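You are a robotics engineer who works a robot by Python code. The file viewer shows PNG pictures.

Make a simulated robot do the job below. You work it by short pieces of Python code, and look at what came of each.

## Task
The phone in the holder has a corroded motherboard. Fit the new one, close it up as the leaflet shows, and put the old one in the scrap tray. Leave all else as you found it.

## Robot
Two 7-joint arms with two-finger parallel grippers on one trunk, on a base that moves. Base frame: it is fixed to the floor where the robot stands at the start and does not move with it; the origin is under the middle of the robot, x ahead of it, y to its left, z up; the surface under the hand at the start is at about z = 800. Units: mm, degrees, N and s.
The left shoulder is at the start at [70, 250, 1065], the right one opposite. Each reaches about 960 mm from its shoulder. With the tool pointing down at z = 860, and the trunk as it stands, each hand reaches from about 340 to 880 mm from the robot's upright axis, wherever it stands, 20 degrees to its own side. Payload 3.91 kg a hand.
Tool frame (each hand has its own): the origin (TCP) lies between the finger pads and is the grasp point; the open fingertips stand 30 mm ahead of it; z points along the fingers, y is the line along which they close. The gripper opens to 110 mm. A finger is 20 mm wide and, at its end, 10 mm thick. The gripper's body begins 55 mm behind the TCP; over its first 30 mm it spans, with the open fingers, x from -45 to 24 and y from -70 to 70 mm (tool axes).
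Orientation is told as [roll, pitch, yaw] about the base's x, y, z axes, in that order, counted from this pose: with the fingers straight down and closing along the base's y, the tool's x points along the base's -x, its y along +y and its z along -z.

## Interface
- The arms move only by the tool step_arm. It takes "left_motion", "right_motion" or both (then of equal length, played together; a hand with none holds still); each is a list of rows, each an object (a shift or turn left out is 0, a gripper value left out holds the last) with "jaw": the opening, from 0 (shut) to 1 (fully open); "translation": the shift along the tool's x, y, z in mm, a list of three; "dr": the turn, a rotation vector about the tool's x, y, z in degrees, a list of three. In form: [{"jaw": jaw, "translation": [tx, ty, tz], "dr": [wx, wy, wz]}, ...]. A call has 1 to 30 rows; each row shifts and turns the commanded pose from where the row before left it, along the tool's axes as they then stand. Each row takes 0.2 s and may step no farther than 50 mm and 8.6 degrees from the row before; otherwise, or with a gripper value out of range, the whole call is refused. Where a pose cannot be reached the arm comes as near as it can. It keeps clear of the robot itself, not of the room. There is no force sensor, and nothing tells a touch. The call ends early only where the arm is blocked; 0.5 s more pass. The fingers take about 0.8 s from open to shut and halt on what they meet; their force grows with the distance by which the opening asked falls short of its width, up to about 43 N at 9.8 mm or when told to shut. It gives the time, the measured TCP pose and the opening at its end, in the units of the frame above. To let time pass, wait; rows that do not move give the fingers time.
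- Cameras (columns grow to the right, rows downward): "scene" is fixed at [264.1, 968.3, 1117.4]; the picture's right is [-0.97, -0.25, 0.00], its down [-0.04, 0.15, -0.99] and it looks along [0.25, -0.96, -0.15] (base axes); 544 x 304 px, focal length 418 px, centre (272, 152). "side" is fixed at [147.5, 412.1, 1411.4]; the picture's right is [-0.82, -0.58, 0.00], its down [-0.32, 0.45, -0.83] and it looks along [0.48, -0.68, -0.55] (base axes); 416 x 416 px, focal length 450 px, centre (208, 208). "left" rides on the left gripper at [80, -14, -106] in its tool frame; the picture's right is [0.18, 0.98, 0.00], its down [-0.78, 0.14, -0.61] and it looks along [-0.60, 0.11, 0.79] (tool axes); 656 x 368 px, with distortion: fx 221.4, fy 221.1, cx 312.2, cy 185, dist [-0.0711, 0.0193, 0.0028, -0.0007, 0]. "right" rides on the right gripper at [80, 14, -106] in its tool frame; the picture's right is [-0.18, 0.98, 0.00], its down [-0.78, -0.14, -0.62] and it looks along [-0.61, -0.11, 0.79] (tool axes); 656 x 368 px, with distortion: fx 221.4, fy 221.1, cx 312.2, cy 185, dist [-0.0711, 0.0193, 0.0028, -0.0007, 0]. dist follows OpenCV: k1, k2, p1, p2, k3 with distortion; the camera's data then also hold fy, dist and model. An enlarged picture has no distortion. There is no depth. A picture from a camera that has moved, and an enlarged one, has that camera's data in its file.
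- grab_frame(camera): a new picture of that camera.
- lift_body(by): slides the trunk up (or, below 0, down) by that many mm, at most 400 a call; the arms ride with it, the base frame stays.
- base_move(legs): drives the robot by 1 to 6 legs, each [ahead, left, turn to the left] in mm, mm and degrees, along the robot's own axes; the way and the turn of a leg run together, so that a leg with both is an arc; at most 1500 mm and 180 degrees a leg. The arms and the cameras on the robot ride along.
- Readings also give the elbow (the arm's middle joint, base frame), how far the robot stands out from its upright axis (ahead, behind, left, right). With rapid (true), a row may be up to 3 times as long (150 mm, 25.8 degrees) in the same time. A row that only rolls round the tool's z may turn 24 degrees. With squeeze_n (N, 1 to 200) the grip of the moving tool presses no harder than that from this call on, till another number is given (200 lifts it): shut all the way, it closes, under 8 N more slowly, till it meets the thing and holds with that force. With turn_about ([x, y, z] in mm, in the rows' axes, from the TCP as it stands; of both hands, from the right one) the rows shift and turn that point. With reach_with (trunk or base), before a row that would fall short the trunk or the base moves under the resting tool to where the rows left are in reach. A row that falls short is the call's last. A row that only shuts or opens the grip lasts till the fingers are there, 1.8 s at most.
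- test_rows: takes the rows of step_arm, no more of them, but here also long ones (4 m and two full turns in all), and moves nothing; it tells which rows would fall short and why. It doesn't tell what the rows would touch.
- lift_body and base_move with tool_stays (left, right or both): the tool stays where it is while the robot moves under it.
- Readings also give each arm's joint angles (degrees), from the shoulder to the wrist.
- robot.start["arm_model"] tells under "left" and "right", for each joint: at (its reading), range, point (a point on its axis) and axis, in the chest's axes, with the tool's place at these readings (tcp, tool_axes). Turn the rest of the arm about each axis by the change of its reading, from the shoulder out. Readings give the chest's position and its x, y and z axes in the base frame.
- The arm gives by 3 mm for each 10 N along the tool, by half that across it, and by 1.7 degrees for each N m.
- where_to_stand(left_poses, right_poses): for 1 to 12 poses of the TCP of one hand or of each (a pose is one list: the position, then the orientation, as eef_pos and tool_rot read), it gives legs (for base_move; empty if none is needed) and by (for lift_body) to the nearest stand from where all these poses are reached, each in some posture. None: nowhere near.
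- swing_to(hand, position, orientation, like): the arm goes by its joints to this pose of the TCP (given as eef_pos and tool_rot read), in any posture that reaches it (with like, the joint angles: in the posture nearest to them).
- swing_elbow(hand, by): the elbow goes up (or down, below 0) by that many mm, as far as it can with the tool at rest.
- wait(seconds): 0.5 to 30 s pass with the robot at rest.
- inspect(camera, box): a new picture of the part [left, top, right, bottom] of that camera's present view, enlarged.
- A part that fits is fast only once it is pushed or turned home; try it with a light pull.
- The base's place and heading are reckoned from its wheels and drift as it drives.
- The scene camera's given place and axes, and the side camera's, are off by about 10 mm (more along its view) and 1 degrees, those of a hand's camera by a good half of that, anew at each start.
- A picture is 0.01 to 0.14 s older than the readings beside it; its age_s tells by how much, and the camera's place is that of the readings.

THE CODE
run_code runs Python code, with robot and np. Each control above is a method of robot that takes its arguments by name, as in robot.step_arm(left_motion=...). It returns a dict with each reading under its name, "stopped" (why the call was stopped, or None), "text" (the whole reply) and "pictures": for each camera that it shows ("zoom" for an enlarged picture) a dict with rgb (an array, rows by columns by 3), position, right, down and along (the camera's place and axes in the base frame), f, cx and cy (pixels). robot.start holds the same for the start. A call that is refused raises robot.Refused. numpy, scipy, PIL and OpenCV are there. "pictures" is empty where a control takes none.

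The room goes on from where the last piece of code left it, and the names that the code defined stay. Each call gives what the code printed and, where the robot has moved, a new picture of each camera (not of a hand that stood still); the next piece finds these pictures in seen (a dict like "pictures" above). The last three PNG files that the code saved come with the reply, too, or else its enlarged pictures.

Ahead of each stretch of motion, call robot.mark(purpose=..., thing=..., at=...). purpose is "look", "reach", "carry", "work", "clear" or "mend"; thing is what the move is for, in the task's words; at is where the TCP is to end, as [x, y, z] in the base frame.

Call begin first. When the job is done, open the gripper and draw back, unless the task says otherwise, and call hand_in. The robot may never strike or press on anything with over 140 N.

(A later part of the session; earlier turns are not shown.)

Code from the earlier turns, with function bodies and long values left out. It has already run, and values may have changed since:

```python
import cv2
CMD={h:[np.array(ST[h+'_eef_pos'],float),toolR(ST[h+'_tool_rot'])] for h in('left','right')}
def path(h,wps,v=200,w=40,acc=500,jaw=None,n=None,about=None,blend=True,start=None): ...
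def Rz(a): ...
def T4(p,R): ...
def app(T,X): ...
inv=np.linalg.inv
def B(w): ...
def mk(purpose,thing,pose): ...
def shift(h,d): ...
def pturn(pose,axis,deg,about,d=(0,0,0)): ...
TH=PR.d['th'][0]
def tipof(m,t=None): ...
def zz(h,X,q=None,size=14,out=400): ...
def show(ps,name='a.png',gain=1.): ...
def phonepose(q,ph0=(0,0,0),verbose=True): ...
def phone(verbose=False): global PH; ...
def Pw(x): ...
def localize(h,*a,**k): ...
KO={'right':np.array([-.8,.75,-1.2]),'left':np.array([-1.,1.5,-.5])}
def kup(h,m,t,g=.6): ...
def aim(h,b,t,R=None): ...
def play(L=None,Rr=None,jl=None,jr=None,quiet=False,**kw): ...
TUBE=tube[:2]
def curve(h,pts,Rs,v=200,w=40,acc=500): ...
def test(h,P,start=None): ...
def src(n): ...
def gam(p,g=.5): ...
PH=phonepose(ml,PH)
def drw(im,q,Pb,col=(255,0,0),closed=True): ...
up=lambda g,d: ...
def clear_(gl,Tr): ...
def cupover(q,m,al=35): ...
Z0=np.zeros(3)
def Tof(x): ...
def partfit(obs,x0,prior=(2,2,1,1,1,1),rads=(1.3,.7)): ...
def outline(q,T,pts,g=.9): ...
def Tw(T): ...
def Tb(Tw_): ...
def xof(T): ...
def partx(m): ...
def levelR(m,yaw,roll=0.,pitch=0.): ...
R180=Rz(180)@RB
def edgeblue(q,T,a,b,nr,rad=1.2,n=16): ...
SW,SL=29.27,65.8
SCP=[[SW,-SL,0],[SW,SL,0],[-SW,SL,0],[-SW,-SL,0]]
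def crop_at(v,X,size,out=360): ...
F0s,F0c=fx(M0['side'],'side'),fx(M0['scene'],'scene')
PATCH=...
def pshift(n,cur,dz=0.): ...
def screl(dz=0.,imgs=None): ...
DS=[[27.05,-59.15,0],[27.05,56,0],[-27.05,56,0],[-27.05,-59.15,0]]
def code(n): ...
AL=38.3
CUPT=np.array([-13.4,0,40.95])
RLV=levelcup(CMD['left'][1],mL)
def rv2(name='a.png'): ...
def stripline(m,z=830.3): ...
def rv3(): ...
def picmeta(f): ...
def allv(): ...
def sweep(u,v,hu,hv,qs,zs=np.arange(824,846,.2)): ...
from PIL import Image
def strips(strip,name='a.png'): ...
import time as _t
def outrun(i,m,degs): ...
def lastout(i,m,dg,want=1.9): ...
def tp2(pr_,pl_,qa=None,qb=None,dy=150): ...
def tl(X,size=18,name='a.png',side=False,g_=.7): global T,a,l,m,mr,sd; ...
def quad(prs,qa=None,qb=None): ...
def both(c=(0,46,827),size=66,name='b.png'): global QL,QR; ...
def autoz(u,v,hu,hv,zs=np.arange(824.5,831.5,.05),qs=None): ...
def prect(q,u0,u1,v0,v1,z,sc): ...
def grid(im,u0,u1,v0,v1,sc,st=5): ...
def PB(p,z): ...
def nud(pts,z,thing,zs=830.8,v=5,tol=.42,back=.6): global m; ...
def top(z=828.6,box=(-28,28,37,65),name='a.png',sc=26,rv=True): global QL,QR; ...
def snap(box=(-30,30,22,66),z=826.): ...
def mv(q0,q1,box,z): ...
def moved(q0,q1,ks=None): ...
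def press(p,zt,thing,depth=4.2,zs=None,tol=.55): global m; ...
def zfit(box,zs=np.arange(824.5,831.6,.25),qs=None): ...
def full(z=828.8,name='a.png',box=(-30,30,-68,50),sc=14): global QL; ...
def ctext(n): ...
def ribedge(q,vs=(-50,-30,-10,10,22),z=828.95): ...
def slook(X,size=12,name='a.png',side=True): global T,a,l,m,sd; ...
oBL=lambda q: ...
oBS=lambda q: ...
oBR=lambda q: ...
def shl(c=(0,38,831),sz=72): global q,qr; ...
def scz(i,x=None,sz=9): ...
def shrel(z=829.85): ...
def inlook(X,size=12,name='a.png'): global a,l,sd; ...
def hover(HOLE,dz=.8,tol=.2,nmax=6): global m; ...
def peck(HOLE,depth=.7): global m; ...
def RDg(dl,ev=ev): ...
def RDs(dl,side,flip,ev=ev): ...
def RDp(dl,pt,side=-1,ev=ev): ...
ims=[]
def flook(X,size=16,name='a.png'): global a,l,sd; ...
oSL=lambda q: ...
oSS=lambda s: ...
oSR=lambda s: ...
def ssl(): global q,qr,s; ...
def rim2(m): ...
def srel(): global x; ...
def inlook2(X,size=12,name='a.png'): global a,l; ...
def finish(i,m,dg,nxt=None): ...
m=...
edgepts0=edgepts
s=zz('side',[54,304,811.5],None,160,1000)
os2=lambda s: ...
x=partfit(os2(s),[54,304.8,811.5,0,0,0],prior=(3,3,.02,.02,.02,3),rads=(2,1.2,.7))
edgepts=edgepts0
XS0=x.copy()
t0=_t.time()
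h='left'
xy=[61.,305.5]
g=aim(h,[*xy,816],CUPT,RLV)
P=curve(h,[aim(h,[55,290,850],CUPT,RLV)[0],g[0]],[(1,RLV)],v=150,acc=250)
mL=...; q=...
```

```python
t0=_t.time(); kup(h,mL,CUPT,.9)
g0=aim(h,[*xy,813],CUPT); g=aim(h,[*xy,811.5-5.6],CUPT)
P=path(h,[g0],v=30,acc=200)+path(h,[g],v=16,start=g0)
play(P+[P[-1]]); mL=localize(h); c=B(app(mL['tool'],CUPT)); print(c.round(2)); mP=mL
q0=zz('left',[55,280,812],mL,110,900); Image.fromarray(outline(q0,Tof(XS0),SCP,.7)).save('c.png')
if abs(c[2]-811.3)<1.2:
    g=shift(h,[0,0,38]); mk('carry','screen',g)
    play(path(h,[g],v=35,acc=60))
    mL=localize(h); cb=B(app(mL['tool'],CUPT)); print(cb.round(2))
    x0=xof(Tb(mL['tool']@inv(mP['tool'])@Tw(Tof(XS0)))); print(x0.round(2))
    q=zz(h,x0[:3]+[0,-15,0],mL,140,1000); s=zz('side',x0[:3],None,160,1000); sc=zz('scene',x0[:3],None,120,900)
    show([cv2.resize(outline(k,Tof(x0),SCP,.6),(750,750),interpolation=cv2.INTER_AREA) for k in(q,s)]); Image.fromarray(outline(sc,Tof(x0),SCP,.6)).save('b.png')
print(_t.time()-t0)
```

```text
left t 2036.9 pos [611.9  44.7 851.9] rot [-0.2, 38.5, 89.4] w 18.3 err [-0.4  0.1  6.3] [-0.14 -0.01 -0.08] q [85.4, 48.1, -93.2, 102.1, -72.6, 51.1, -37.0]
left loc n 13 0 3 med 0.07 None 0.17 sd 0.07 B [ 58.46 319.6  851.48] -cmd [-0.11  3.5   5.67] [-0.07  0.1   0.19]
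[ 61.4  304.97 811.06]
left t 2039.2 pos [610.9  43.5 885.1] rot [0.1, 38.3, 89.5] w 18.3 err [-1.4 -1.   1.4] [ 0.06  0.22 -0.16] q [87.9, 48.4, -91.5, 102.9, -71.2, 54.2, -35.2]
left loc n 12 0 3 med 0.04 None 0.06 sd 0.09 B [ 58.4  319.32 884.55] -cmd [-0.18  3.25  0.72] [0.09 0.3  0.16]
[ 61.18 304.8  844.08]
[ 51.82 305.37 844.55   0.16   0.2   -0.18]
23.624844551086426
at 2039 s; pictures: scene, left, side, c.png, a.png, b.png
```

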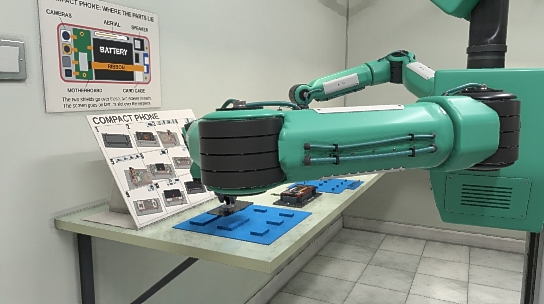

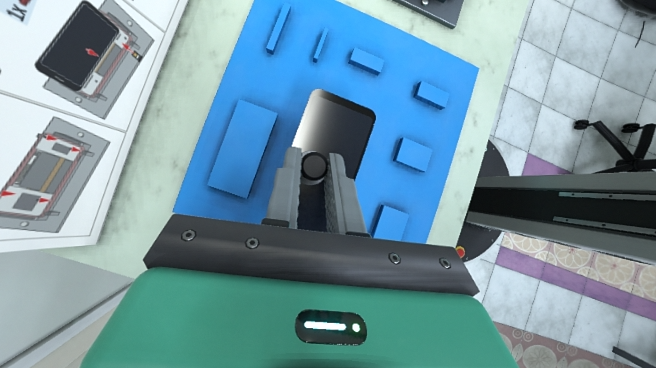

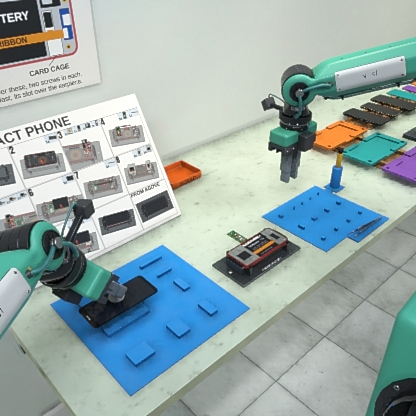

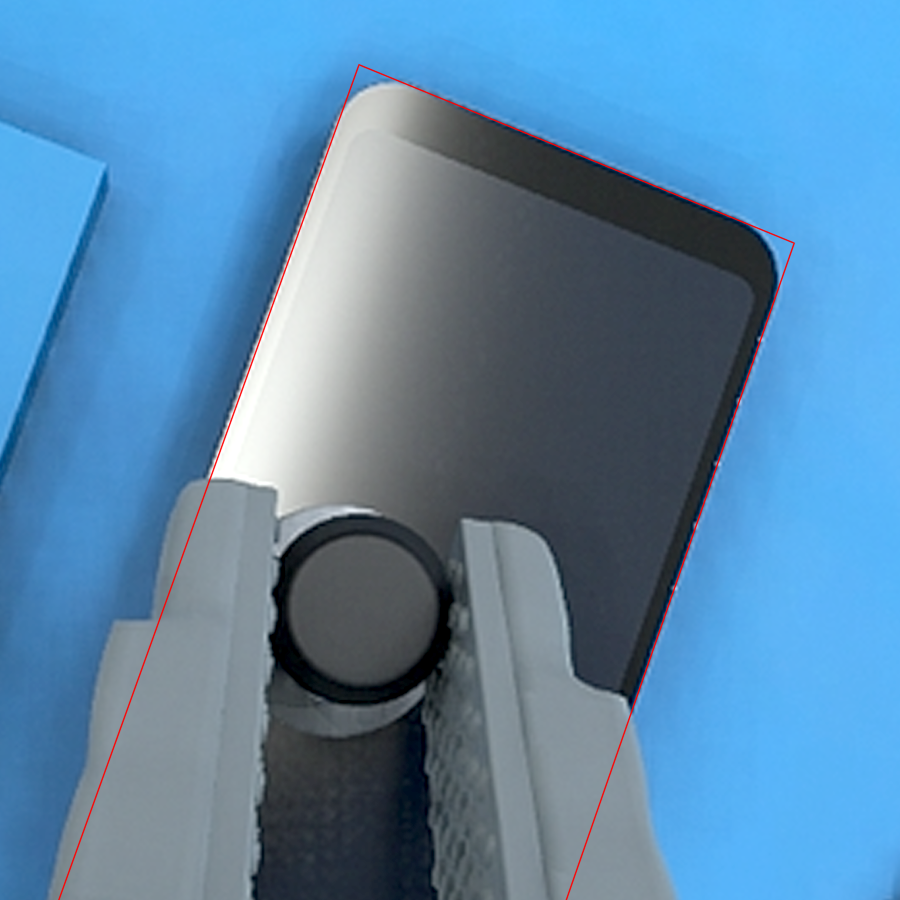

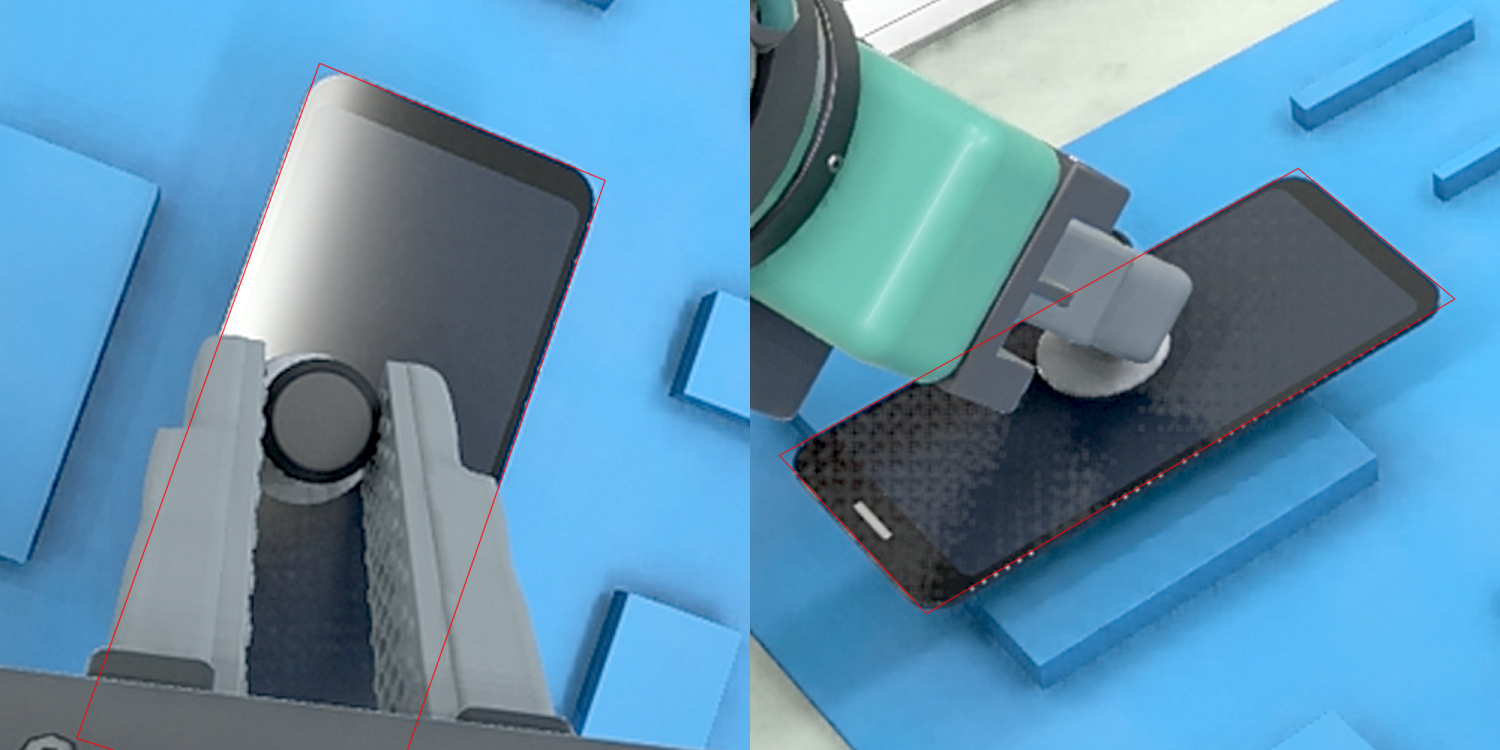

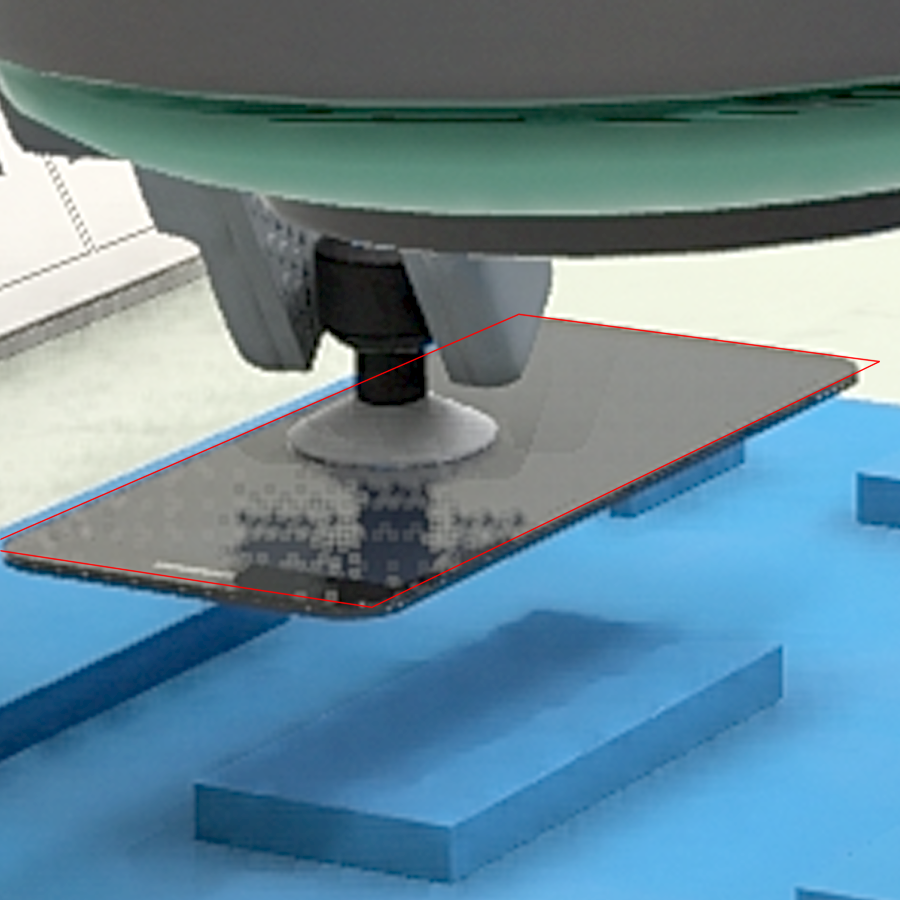

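```python
edgepts=edgeblue
oq=lambda q:[(q,[SW,-56,0],[SW,-15,0],[1,0,0],.1),(q,[-SW,-56,0],[-SW,-10,0],[-1,0,0],.1),(q,[-20,-SL,0],[20,-SL,0],[0,-1,0],.1)]
os_=lambda s:[(s,[SW,-56,0],[SW,-32,0],[1,0,0],.15),(s,[SW,42,0],[SW,57,0],[1,0,0],.15),(s,[-20,-SL,0],[20,-SL,0],[0,-1,0],.15)]
print('at rest, left cam'); xr=partfit(oq(q0),XS0,prior=(1,1,.05,.05,.05,1))
x=partfit(oq(q)+os_(s),x0,prior=(1,1,.5,.5,.5,1)); edgepts=edgepts0
show([cv2.resize(outline(k,Tof(x),SCP,.6),(750,750),interpolation=cv2.INTER_AREA) for k in(q,s)]); Image.fromarray(outline(sc,Tof(x),SCP,.6)).save('b.png')
phone(True); mR=localize('right')
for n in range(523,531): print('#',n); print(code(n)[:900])
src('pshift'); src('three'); print(type(F0s),PATCH)
```

```text
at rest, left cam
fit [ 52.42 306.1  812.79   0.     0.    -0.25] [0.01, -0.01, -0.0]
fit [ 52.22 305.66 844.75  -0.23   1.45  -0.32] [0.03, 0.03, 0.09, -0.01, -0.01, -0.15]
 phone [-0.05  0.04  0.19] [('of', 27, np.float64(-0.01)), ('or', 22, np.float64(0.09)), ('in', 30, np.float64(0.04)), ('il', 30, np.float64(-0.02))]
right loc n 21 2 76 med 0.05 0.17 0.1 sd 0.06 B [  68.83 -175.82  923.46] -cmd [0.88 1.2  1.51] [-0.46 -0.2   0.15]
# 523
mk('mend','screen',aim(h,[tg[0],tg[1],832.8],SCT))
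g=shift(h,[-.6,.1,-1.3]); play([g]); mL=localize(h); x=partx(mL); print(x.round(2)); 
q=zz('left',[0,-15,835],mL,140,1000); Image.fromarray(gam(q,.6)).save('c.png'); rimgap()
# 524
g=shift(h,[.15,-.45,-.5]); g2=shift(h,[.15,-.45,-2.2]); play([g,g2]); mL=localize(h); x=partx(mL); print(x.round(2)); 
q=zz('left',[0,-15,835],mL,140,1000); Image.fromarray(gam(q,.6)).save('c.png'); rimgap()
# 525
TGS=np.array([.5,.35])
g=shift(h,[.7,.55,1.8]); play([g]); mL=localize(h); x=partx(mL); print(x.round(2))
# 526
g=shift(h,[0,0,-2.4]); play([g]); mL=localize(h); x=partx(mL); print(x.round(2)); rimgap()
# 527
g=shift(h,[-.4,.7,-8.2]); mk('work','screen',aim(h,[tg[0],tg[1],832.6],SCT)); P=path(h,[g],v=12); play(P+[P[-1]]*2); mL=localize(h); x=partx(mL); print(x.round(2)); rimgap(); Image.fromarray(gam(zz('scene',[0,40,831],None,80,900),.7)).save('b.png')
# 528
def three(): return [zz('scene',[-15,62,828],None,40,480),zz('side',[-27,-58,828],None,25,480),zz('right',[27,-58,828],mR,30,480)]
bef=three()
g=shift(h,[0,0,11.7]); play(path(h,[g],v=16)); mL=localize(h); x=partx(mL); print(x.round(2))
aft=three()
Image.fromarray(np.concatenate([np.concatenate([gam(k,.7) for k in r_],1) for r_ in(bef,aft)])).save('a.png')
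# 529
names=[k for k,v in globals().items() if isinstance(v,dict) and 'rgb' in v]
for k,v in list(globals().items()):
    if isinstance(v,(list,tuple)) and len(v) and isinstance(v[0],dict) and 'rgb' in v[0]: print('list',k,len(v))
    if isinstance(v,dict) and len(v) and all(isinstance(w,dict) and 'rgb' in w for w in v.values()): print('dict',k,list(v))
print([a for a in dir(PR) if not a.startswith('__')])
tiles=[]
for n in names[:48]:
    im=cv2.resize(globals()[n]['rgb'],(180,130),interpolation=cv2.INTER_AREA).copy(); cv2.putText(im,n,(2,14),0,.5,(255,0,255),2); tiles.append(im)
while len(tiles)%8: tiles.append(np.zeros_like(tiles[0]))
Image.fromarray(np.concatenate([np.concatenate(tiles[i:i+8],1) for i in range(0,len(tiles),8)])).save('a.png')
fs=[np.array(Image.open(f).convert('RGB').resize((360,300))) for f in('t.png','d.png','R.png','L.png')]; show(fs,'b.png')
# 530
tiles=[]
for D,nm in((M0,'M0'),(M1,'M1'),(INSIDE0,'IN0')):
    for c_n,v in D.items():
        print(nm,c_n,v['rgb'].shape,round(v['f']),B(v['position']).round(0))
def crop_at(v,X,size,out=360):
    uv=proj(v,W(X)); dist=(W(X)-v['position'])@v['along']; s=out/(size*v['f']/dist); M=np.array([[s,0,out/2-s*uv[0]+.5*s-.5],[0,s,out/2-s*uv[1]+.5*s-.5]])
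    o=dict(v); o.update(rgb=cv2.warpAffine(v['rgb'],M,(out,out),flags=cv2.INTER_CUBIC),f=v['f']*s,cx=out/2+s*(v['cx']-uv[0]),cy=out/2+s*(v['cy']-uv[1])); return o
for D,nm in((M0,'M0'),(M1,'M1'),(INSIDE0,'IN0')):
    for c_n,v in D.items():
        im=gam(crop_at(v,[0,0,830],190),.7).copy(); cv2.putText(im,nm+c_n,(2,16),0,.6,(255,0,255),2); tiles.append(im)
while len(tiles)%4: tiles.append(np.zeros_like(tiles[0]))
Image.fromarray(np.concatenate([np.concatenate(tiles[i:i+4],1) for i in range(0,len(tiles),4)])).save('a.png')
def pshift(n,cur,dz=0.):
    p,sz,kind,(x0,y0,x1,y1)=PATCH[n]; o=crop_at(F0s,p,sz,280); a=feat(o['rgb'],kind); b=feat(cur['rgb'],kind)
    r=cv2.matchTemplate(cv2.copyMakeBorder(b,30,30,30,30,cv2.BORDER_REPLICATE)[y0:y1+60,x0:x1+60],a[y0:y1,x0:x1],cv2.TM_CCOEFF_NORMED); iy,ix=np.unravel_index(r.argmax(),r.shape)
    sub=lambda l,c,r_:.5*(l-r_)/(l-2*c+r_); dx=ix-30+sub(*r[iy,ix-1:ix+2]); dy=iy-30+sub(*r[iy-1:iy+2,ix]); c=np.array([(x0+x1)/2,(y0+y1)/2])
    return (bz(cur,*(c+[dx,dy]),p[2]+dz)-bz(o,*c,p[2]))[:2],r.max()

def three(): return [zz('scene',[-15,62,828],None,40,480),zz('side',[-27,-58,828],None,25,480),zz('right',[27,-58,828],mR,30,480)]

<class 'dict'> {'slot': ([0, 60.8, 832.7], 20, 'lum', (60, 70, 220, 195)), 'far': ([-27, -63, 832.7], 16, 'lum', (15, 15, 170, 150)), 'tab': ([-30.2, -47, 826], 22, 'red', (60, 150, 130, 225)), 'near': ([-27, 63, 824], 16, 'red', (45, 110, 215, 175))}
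at 2039 s; pictures: a.png, b.png
```

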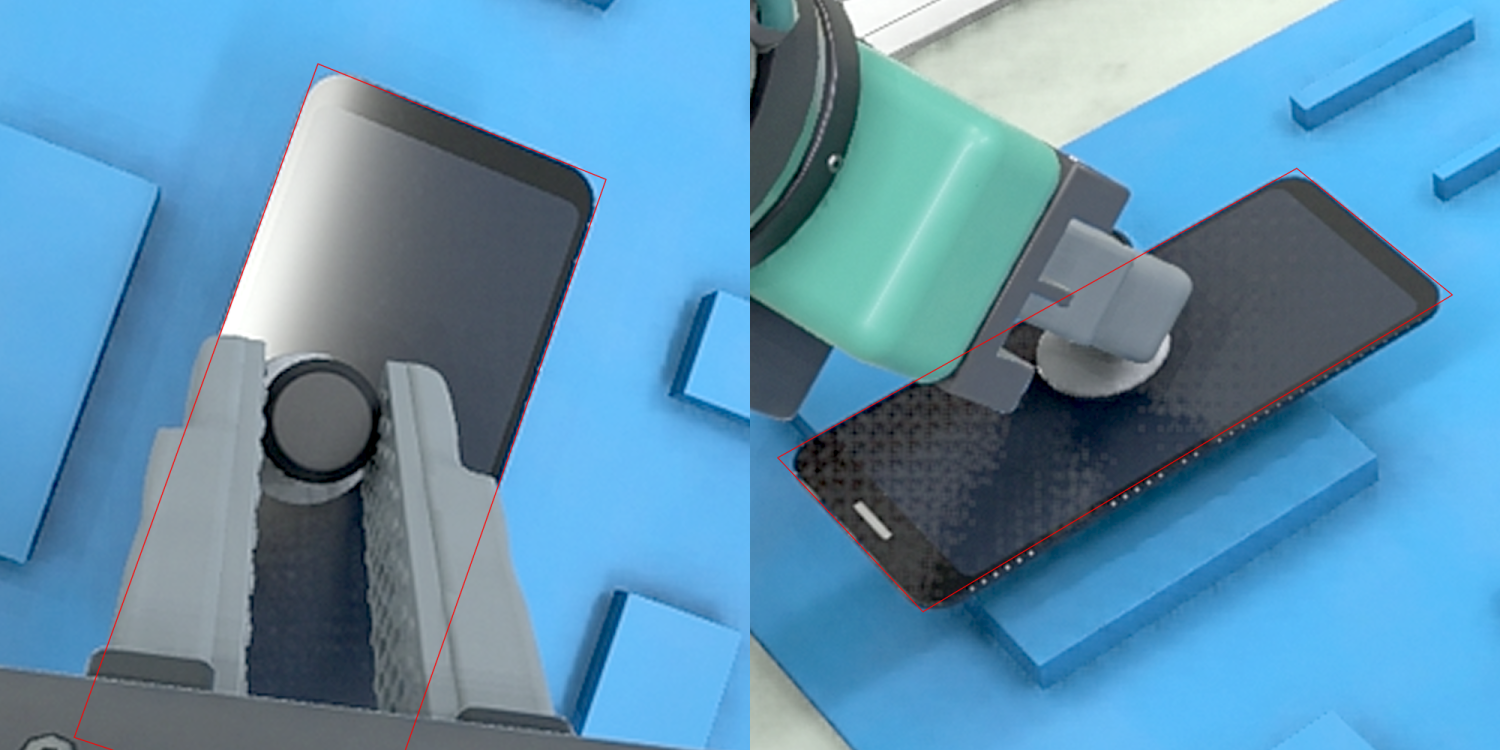

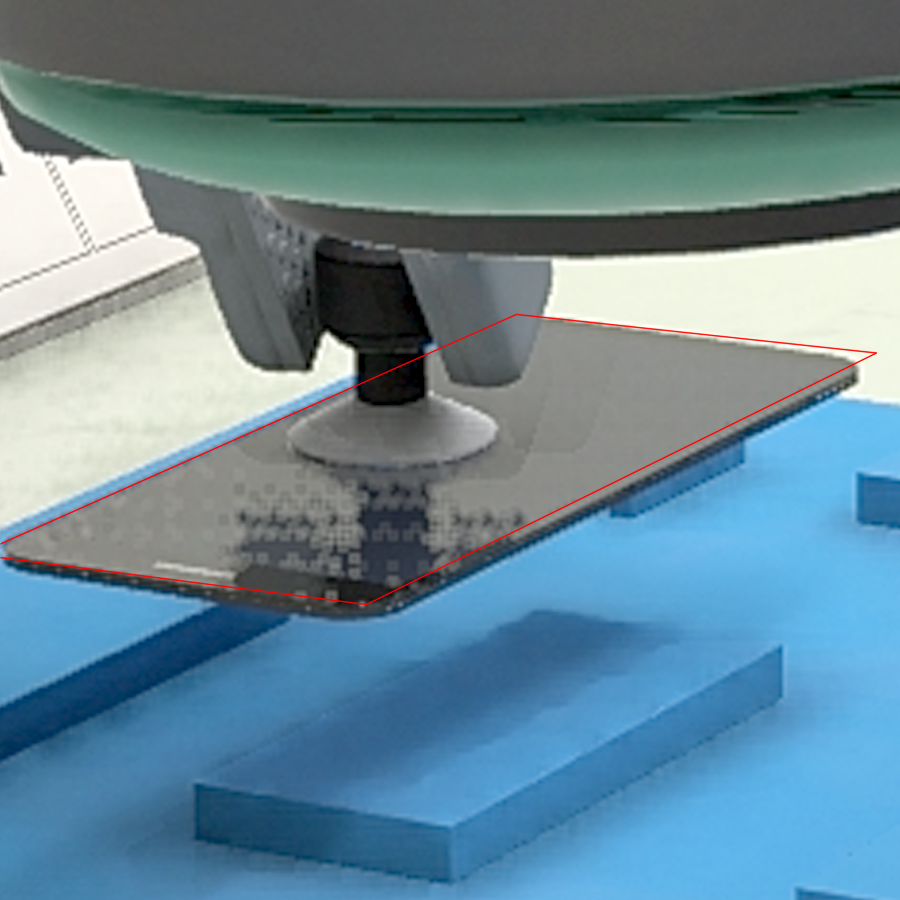

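```python
t0=_t.time()
x=np.array([51.9,305.4,844.4,.12,.15,-.2]); PIT=inv(mL['tool'])@Tw(Tof(x)); SCT=PIT[:3,3].copy(); tg=Pw([0,0,830])
R5=levelR(mL,PH[2],.05,0.); KO[h]=np.array([2.2,2.9,.1])
g=aim(h,[tg[0],tg[1],836.5],SCT,R5)
P=curve(h,[aim(h,[48,280,856],SCT,R5)[0],aim(h,[tg[0],tg[1]+12,856],SCT,R5)[0],g[0]],[(.6,R5),(1,R5)],v=130,acc=170)
print(len(P),[B(p+R@SCT).round(0).tolist() for p,R in P][::2]); print(clear_(g,T4(*CMD['right'])))
if test(h,P):
    mk('carry','screen',aim(h,[tg[0],tg[1],832.8],SCT,R5)); play(P); mL=localize(h); x=partx(mL); print(x.round(2),PH.round(2))
    q=zz(h,[0,-15,835],mL,140,1000); s=zz('side',[0,0,832],None,150,1000); r_=zz('right',[5,-15,832],mR,150,1000)
    Image.fromarray(outline(q,Tof(x),SCP,.7)).save('a.png'); Image.fromarray(outline(s,Tof(x),SCP,.7)).save('b.png'); Image.fromarray(outline(r_,Tof(x),SCP,.7)).save('c.png')
print(_t.time()-t0)
```

```text
17 [[52.0, 299.0, 845.0], [46.0, 277.0, 854.0], [38.0, 232.0, 856.0], [29.0, 183.0, 856.0], [20.0, 135.0, 856.0], [12.0, 86.0, 856.0], [3.0, 37.0, 856.0], [-2.0, 4.0, 847.0], [-2.0, -3.0, 836.0]]
[(93, 'cam', 'body'), (142, 'body', 'body'), (143, 'fing', 'body')]
every row is in reach
left t 2043.5 pos [ 497.5 -242.8  877.9] rot [-0.4, 38.3, 89.5] w 18.3 err [-0.8  0.6  1.4] [ 0.16 -0.06 -0.19] q [92.2, 11.7, -97.7, 98.8, -93.9, 44.2, 7.0]
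left loc n 14 1 62 med 0.05 0.1 0.08 sd 0.06 B [  4.8   14.34 877.14] -cmd [0.92 3.15 0.62] [ 0.12 -0.05  0.29]
[ -1.25   0.34 836.95   0.07  -0.34   0.27] [-0.05  0.04  0.19]
17.241187810897827
at 2044 s; pictures: scene, left, side, a.png, b.png, c.png
```

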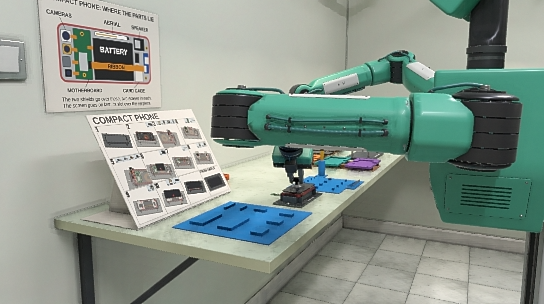

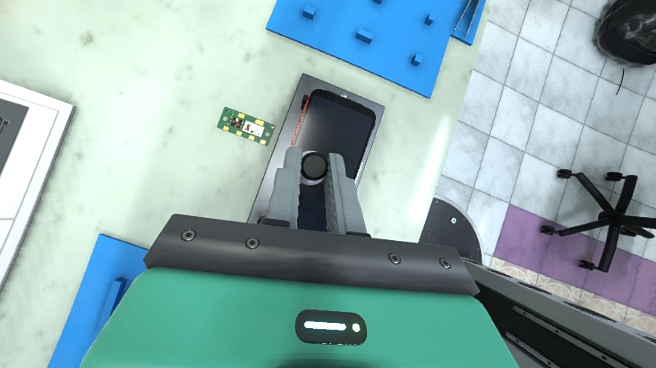

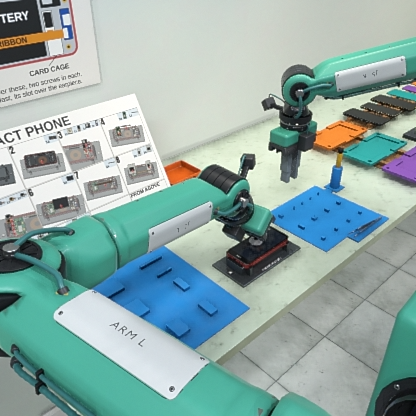

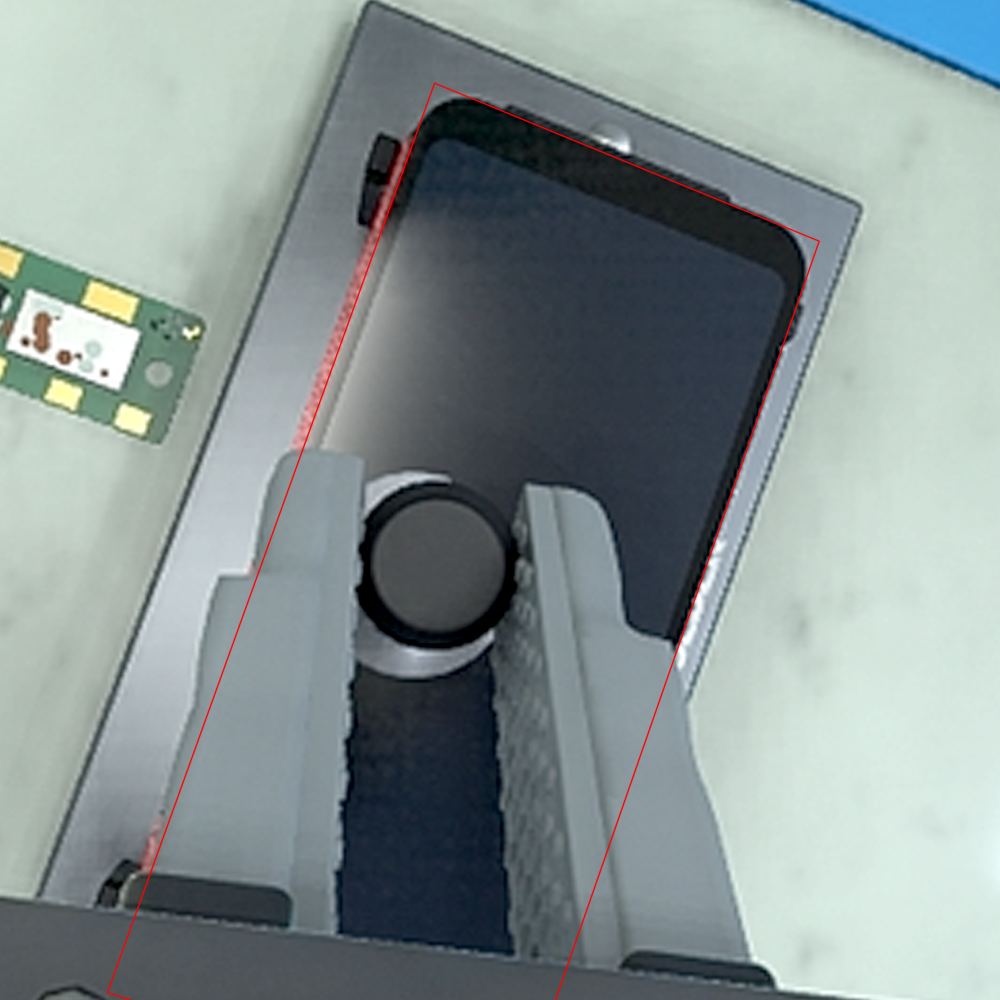

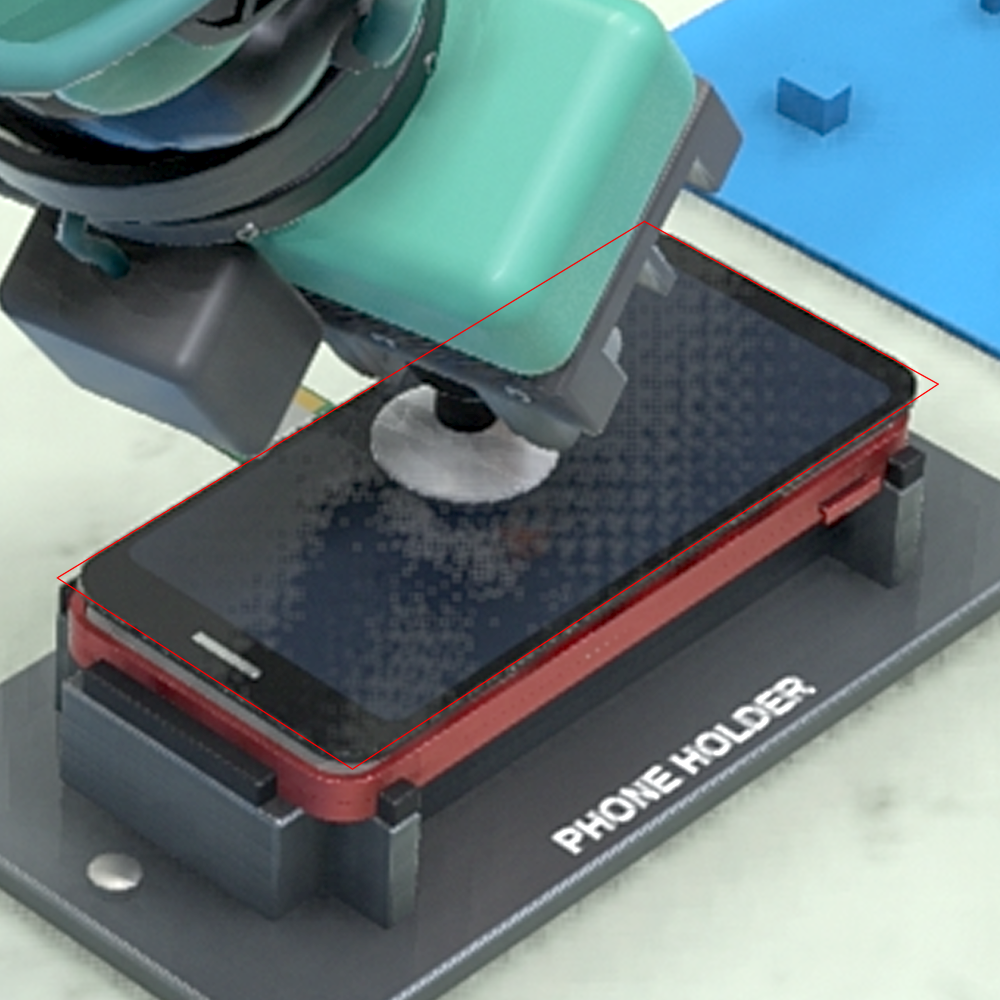

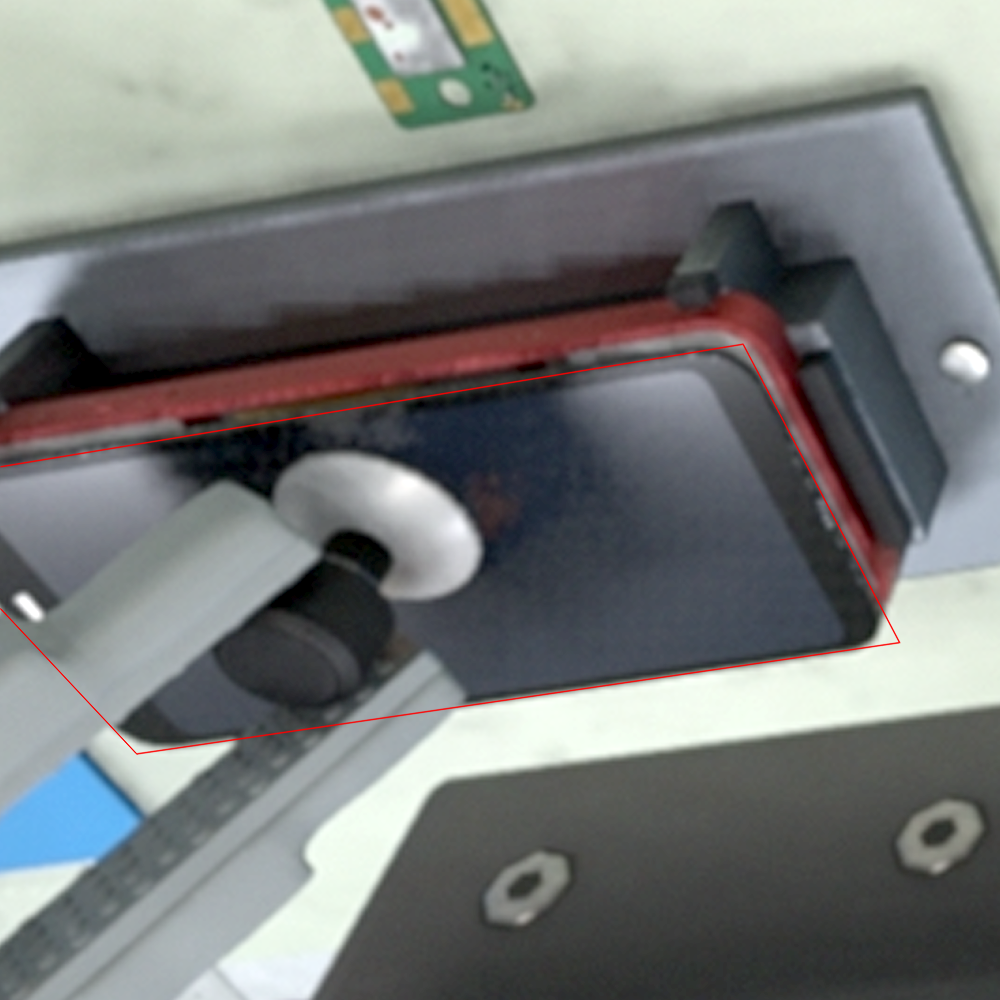

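```python
t0=_t.time()
kup(h,mL,SCT,.9); R6=levelR(mL,PH[2],.05,-.05)
g0=aim(h,[tg[0],tg[1]+.1,835.3],SCT,R6); g=aim(h,[tg[0],tg[1]+.1,833.7],SCT,R6)
play([g0,g]); mL=localize(h); x=partx(mL); print(x.round(2),tg.round(2)); e=screl(x[2]-832.8)
ims=[]
for n in PATCH: ims.append(np.concatenate([gam(crop_at(F0s,PATCH[n][0],PATCH[n][1],280),.7),gam(zz('side',PATCH[n][0],None,PATCH[n][1],280),.7)]))
Image.fromarray(np.concatenate(ims,1)).save('a.png')
print(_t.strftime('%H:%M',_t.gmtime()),_t.time()-t0)
```

```text
left t 2044.3 pos [ 498.9 -244.7  874. ] rot [0.3, 38.3, 90.1] w 18.3 err [-0.6 -0.8  0.7] [0.16 0.19 0.08] q [91.7, 11.6, -97.6, 98.1, -93.3, 44.2, 6.3]
left loc n 14 0 58 med 0.05 None 0.09 sd 0.05 B [  6.56  13.66 874.07] -cmd [1.42 2.63 0.79] [0.03 0.16 0.42]
[  0.16  -0.45 833.97  -0.08   0.17   0.29] [ -0.05   0.04 830.  ]
Traceback (most recent call last):
  File "code827", line 4, in <module>
    play([g0,g]); mL=localize(h); x=partx(mL); print(x.round(2),tg.round(2)); e=screl(x[2]-832.8)
                                                                                ~~~~~^^^^^^^^^^^^
  File "code533", line 13, in screl
    d={n:pshift(n,zz('side',PATCH[n][0],None,PATCH[n][1],280),dz if n in('slot','far') else 0) for n in PATCH}
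         ~~~~~~^^^^^^^^^^^^^^^^^^^^^^^^^^^^^^^^^^^^^^^^^^^^^^^^^^^^^^^^^^^^^^^^^^^^^^^^^^^^^^^
  File "code533", line 10, in pshift
    sub=lambda l,c,r_:.5*(l-r_)/(l-2*c+r_); dx=ix-30+sub(*r[iy,ix-1:ix+2]); dy=iy-30+sub(*r[iy-1:iy+2,ix]); c=np.array([(x0+x1)/2,(y0+y1)/2])
                                                     ~~~^^^^^^^^^^^^^^^^^^
TypeError: pshift.<locals>.<lambda>() missing 1 required positional argument: 'r_'
at 2044 s; pictures: scene, left, side, 25942_zoom.png, 25943_zoom.png, 25944_zoom.png
```

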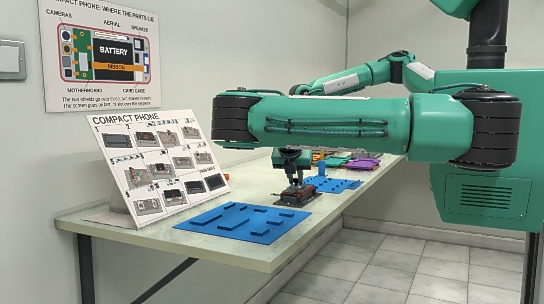

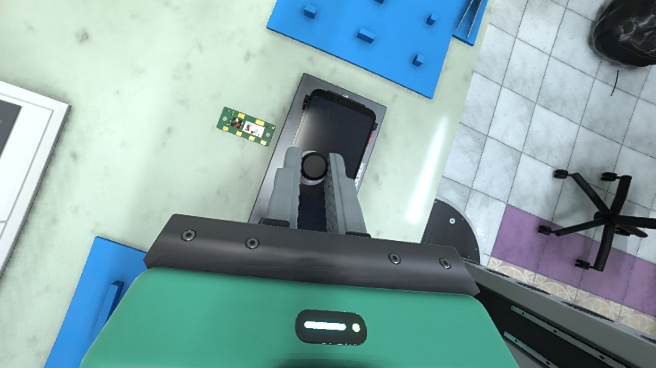

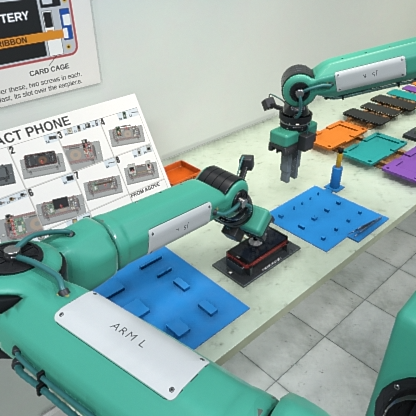

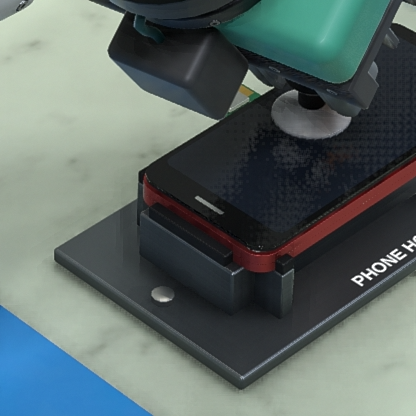

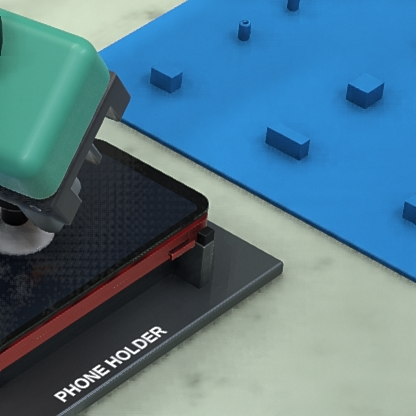

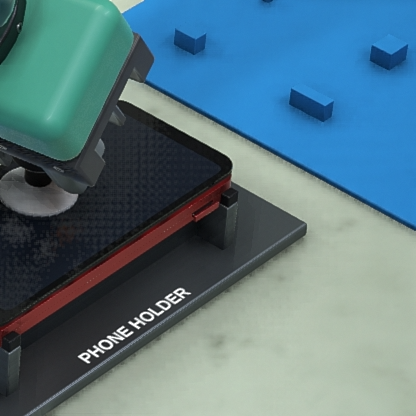

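```python
def patches():
    ims=[]
    for n in PATCH: ims.append(np.concatenate([gam(crop_at(F0s,PATCH[n][0],PATCH[n][1],280),.7),gam(zz('side',PATCH[n][0],None,PATCH[n][1],280),.7)]))
    Image.fromarray(np.concatenate(ims,1)).save('a.png')
def ppz(dz=0.):
    o={}
    for n in PATCH:
        try:
            v=pshift(n,zz('side',PATCH[n][0],None,PATCH[n][1],280),dz if n in('slot','far') else 0); o[n]=(v[0].round(2).tolist(),round(float(v[1]),3))
        except Exception: o[n]=None
    print(o); return o
o=ppz(x[2]-832.8); patches(); print(phonepose(crop_at(F0s,[0,0,830],190,1100),(0,0,0)))
ims2=[gam(zz('right',p,mR,26,400),.7) for p in([27,55,831],[29,0,831],[27,-62,831],[-27,-62,831])]; show(ims2,'b.png')
```

```text
{'slot': ([-0.33, -0.23], 0.967), 'far': ([0.65, -0.91], 0.996), 'tab': ([-1.43, -1.55], 0.944), 'near': ([-0.46, 0.08], 0.996)}
 phone [-1.4   1.09  0.03] [('in', 30, np.float64(0.0)), ('il', 23, np.float64(0.0))]
[-1.3994997   1.09252585  0.030016  ]
at 2044 s; pictures: a.png, b.png
```

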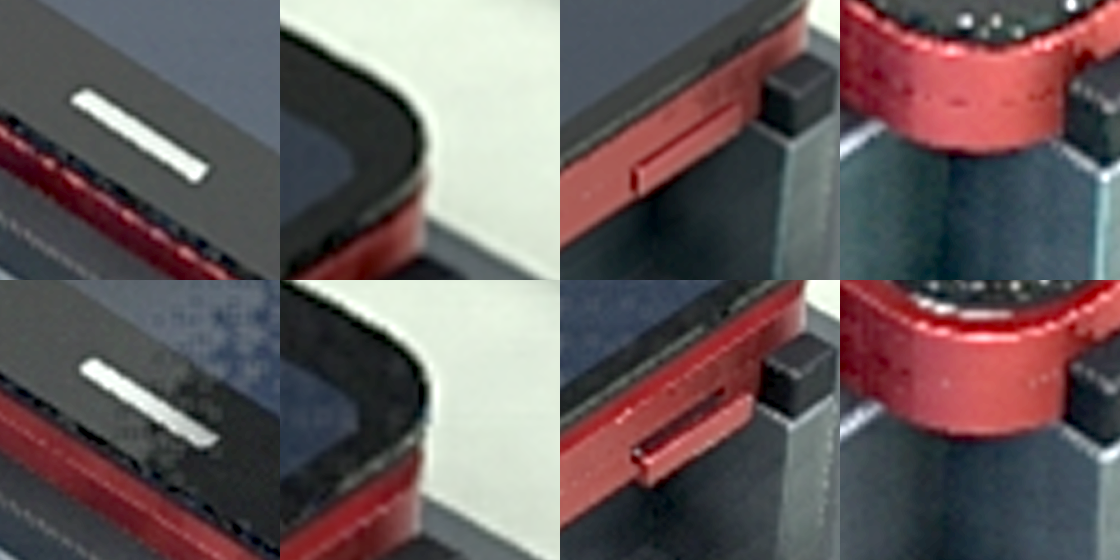

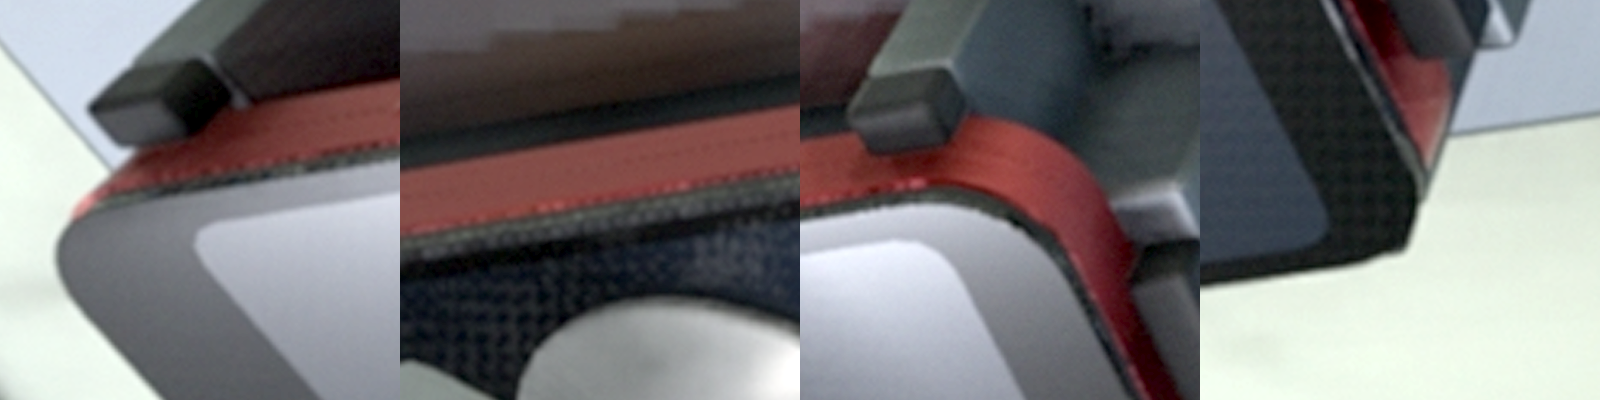

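```python
t0=_t.time()
g=pturn(CMD[h],[1,0,0],.15,SCT,[-.2,.55,-.4]); g=pturn(g,[0,0,1],-.08,SCT); g2=(up(g,[0,0,-2.2]),g[1]); play([g,g2]); mL=localize(h); x=partx(mL); print(x.round(2)); phone_=None
o=ppz(0); patches()
ims2=[gam(zz('right',p,mR,26,400),.7) for p in([27,55,831],[29,0,831],[27,-62,831],[-27,-62,831])]; show(ims2,'b.png')
print(_t.time()-t0)
```

```text
left t 2045.0 pos [ 500.5 -242.8  874.2] rot [0.2, 38.5, 90.0] w 18.3 err [1.1 0.5 3.5] [-0.14  0.18  0.12] q [91.4, 11.7, -97.7, 98.2, -93.7, 44.0, 6.2]
left loc n 14 0 60 med 0.05 None 0.09 sd 0.06 B [  6.56  14.49 872.96] -cmd [1.62 2.97 2.25] [-0.17  0.14  0.47]
[  0.2    0.32 832.87  -0.17   0.11   0.27]
{'slot': ([0.06, 0.29], 0.97), 'far': ([0.42, 0.32], 0.998), 'tab': ([-1.47, -1.76], 0.941), 'near': ([-0.45, 0.08], 0.997)}
15.92029356956482
at 2045 s; pictures: scene, side, a.png, b.png
```

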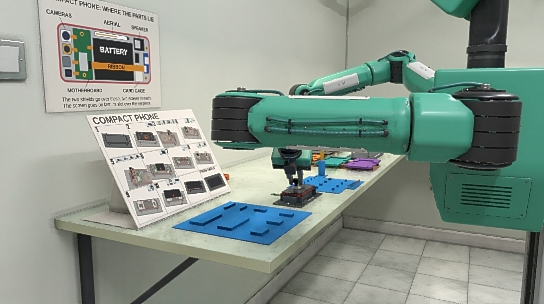

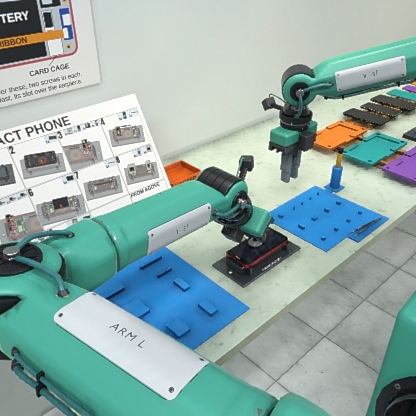

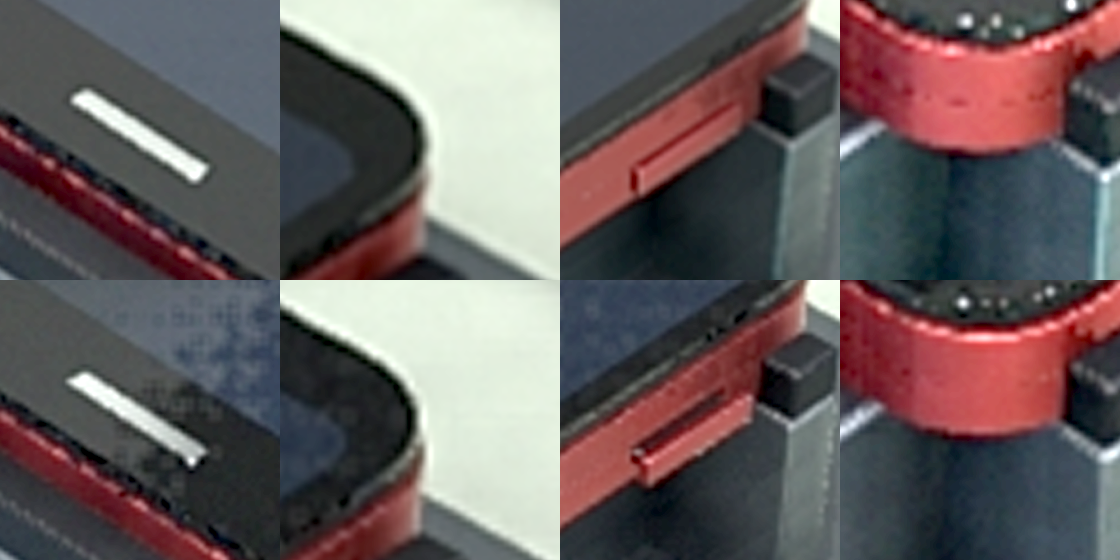

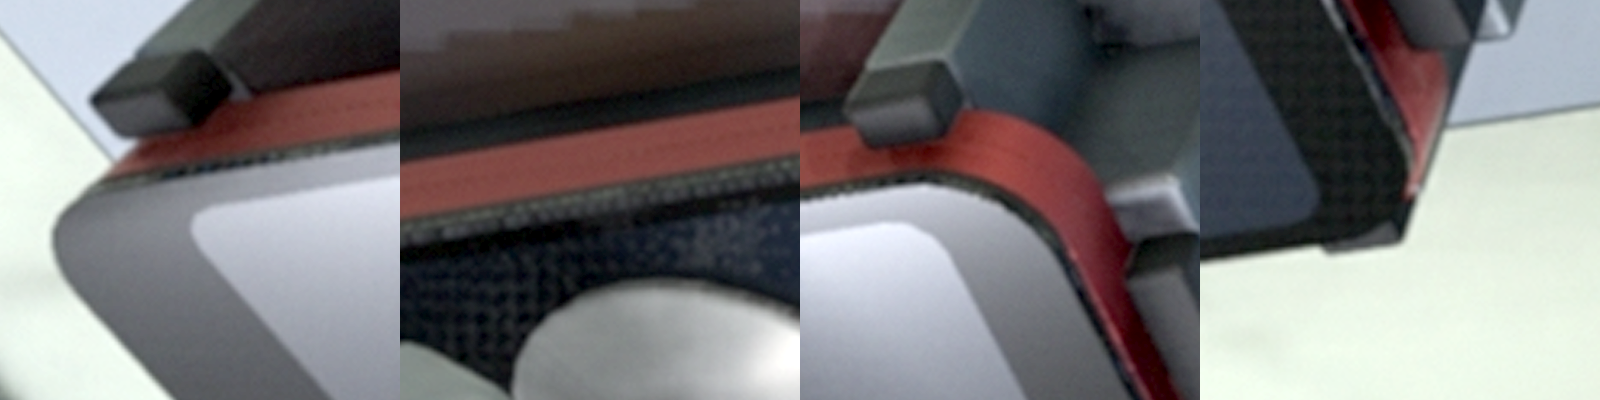

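```python
def rel():
    o=ppz(0); 
    if not(o['slot'] and o['far'] and o['near']): return None
    nr=np.array(o['near'][0]); e1=np.array(o['slot'][0])-nr; e2=np.array(o['far'][0])-nr-[124*np.radians(YAWP),0]; print('  screen-frame left',e1.round(2),'right',e2.round(2)); return (e1+e2)/2
YAWP=.19
g=shift(h,[-.55,-.25,.9]); g2=shift(h,[-.55,-.25,0.]); play([g,g2]); mL=localize(h); x=partx(mL); print(x.round(2)); e=rel(); patches()
```

```text
left t 2045.6 pos [ 499.4 -243.5  873.5] rot [0.1, 38.6, 89.9] w 18.3 err [ 0.6 -0.   2.8] [-0.24  0.1   0.08] q [91.3, 11.9, -97.7, 98.4, -93.8, 43.9, 6.3]
left loc n 14 0 60 med 0.04 None 0.09 sd 0.06 B [  6.23  15.33 872.84] -cmd [1.85 4.07 2.15] [-0.3   0.09  0.46]
[ -0.09   1.08 832.78  -0.29   0.05   0.25]
{'slot': ([-0.4, 1.02], 0.965), 'far': ([0.78, 0.56], 0.985), 'tab': None, 'near': ([-0.43, 0.11], 0.996)}
  screen-frame left [0.03 0.91] right [0.8  0.45]
at 2046 s; pictures: scene, side, a.png
```

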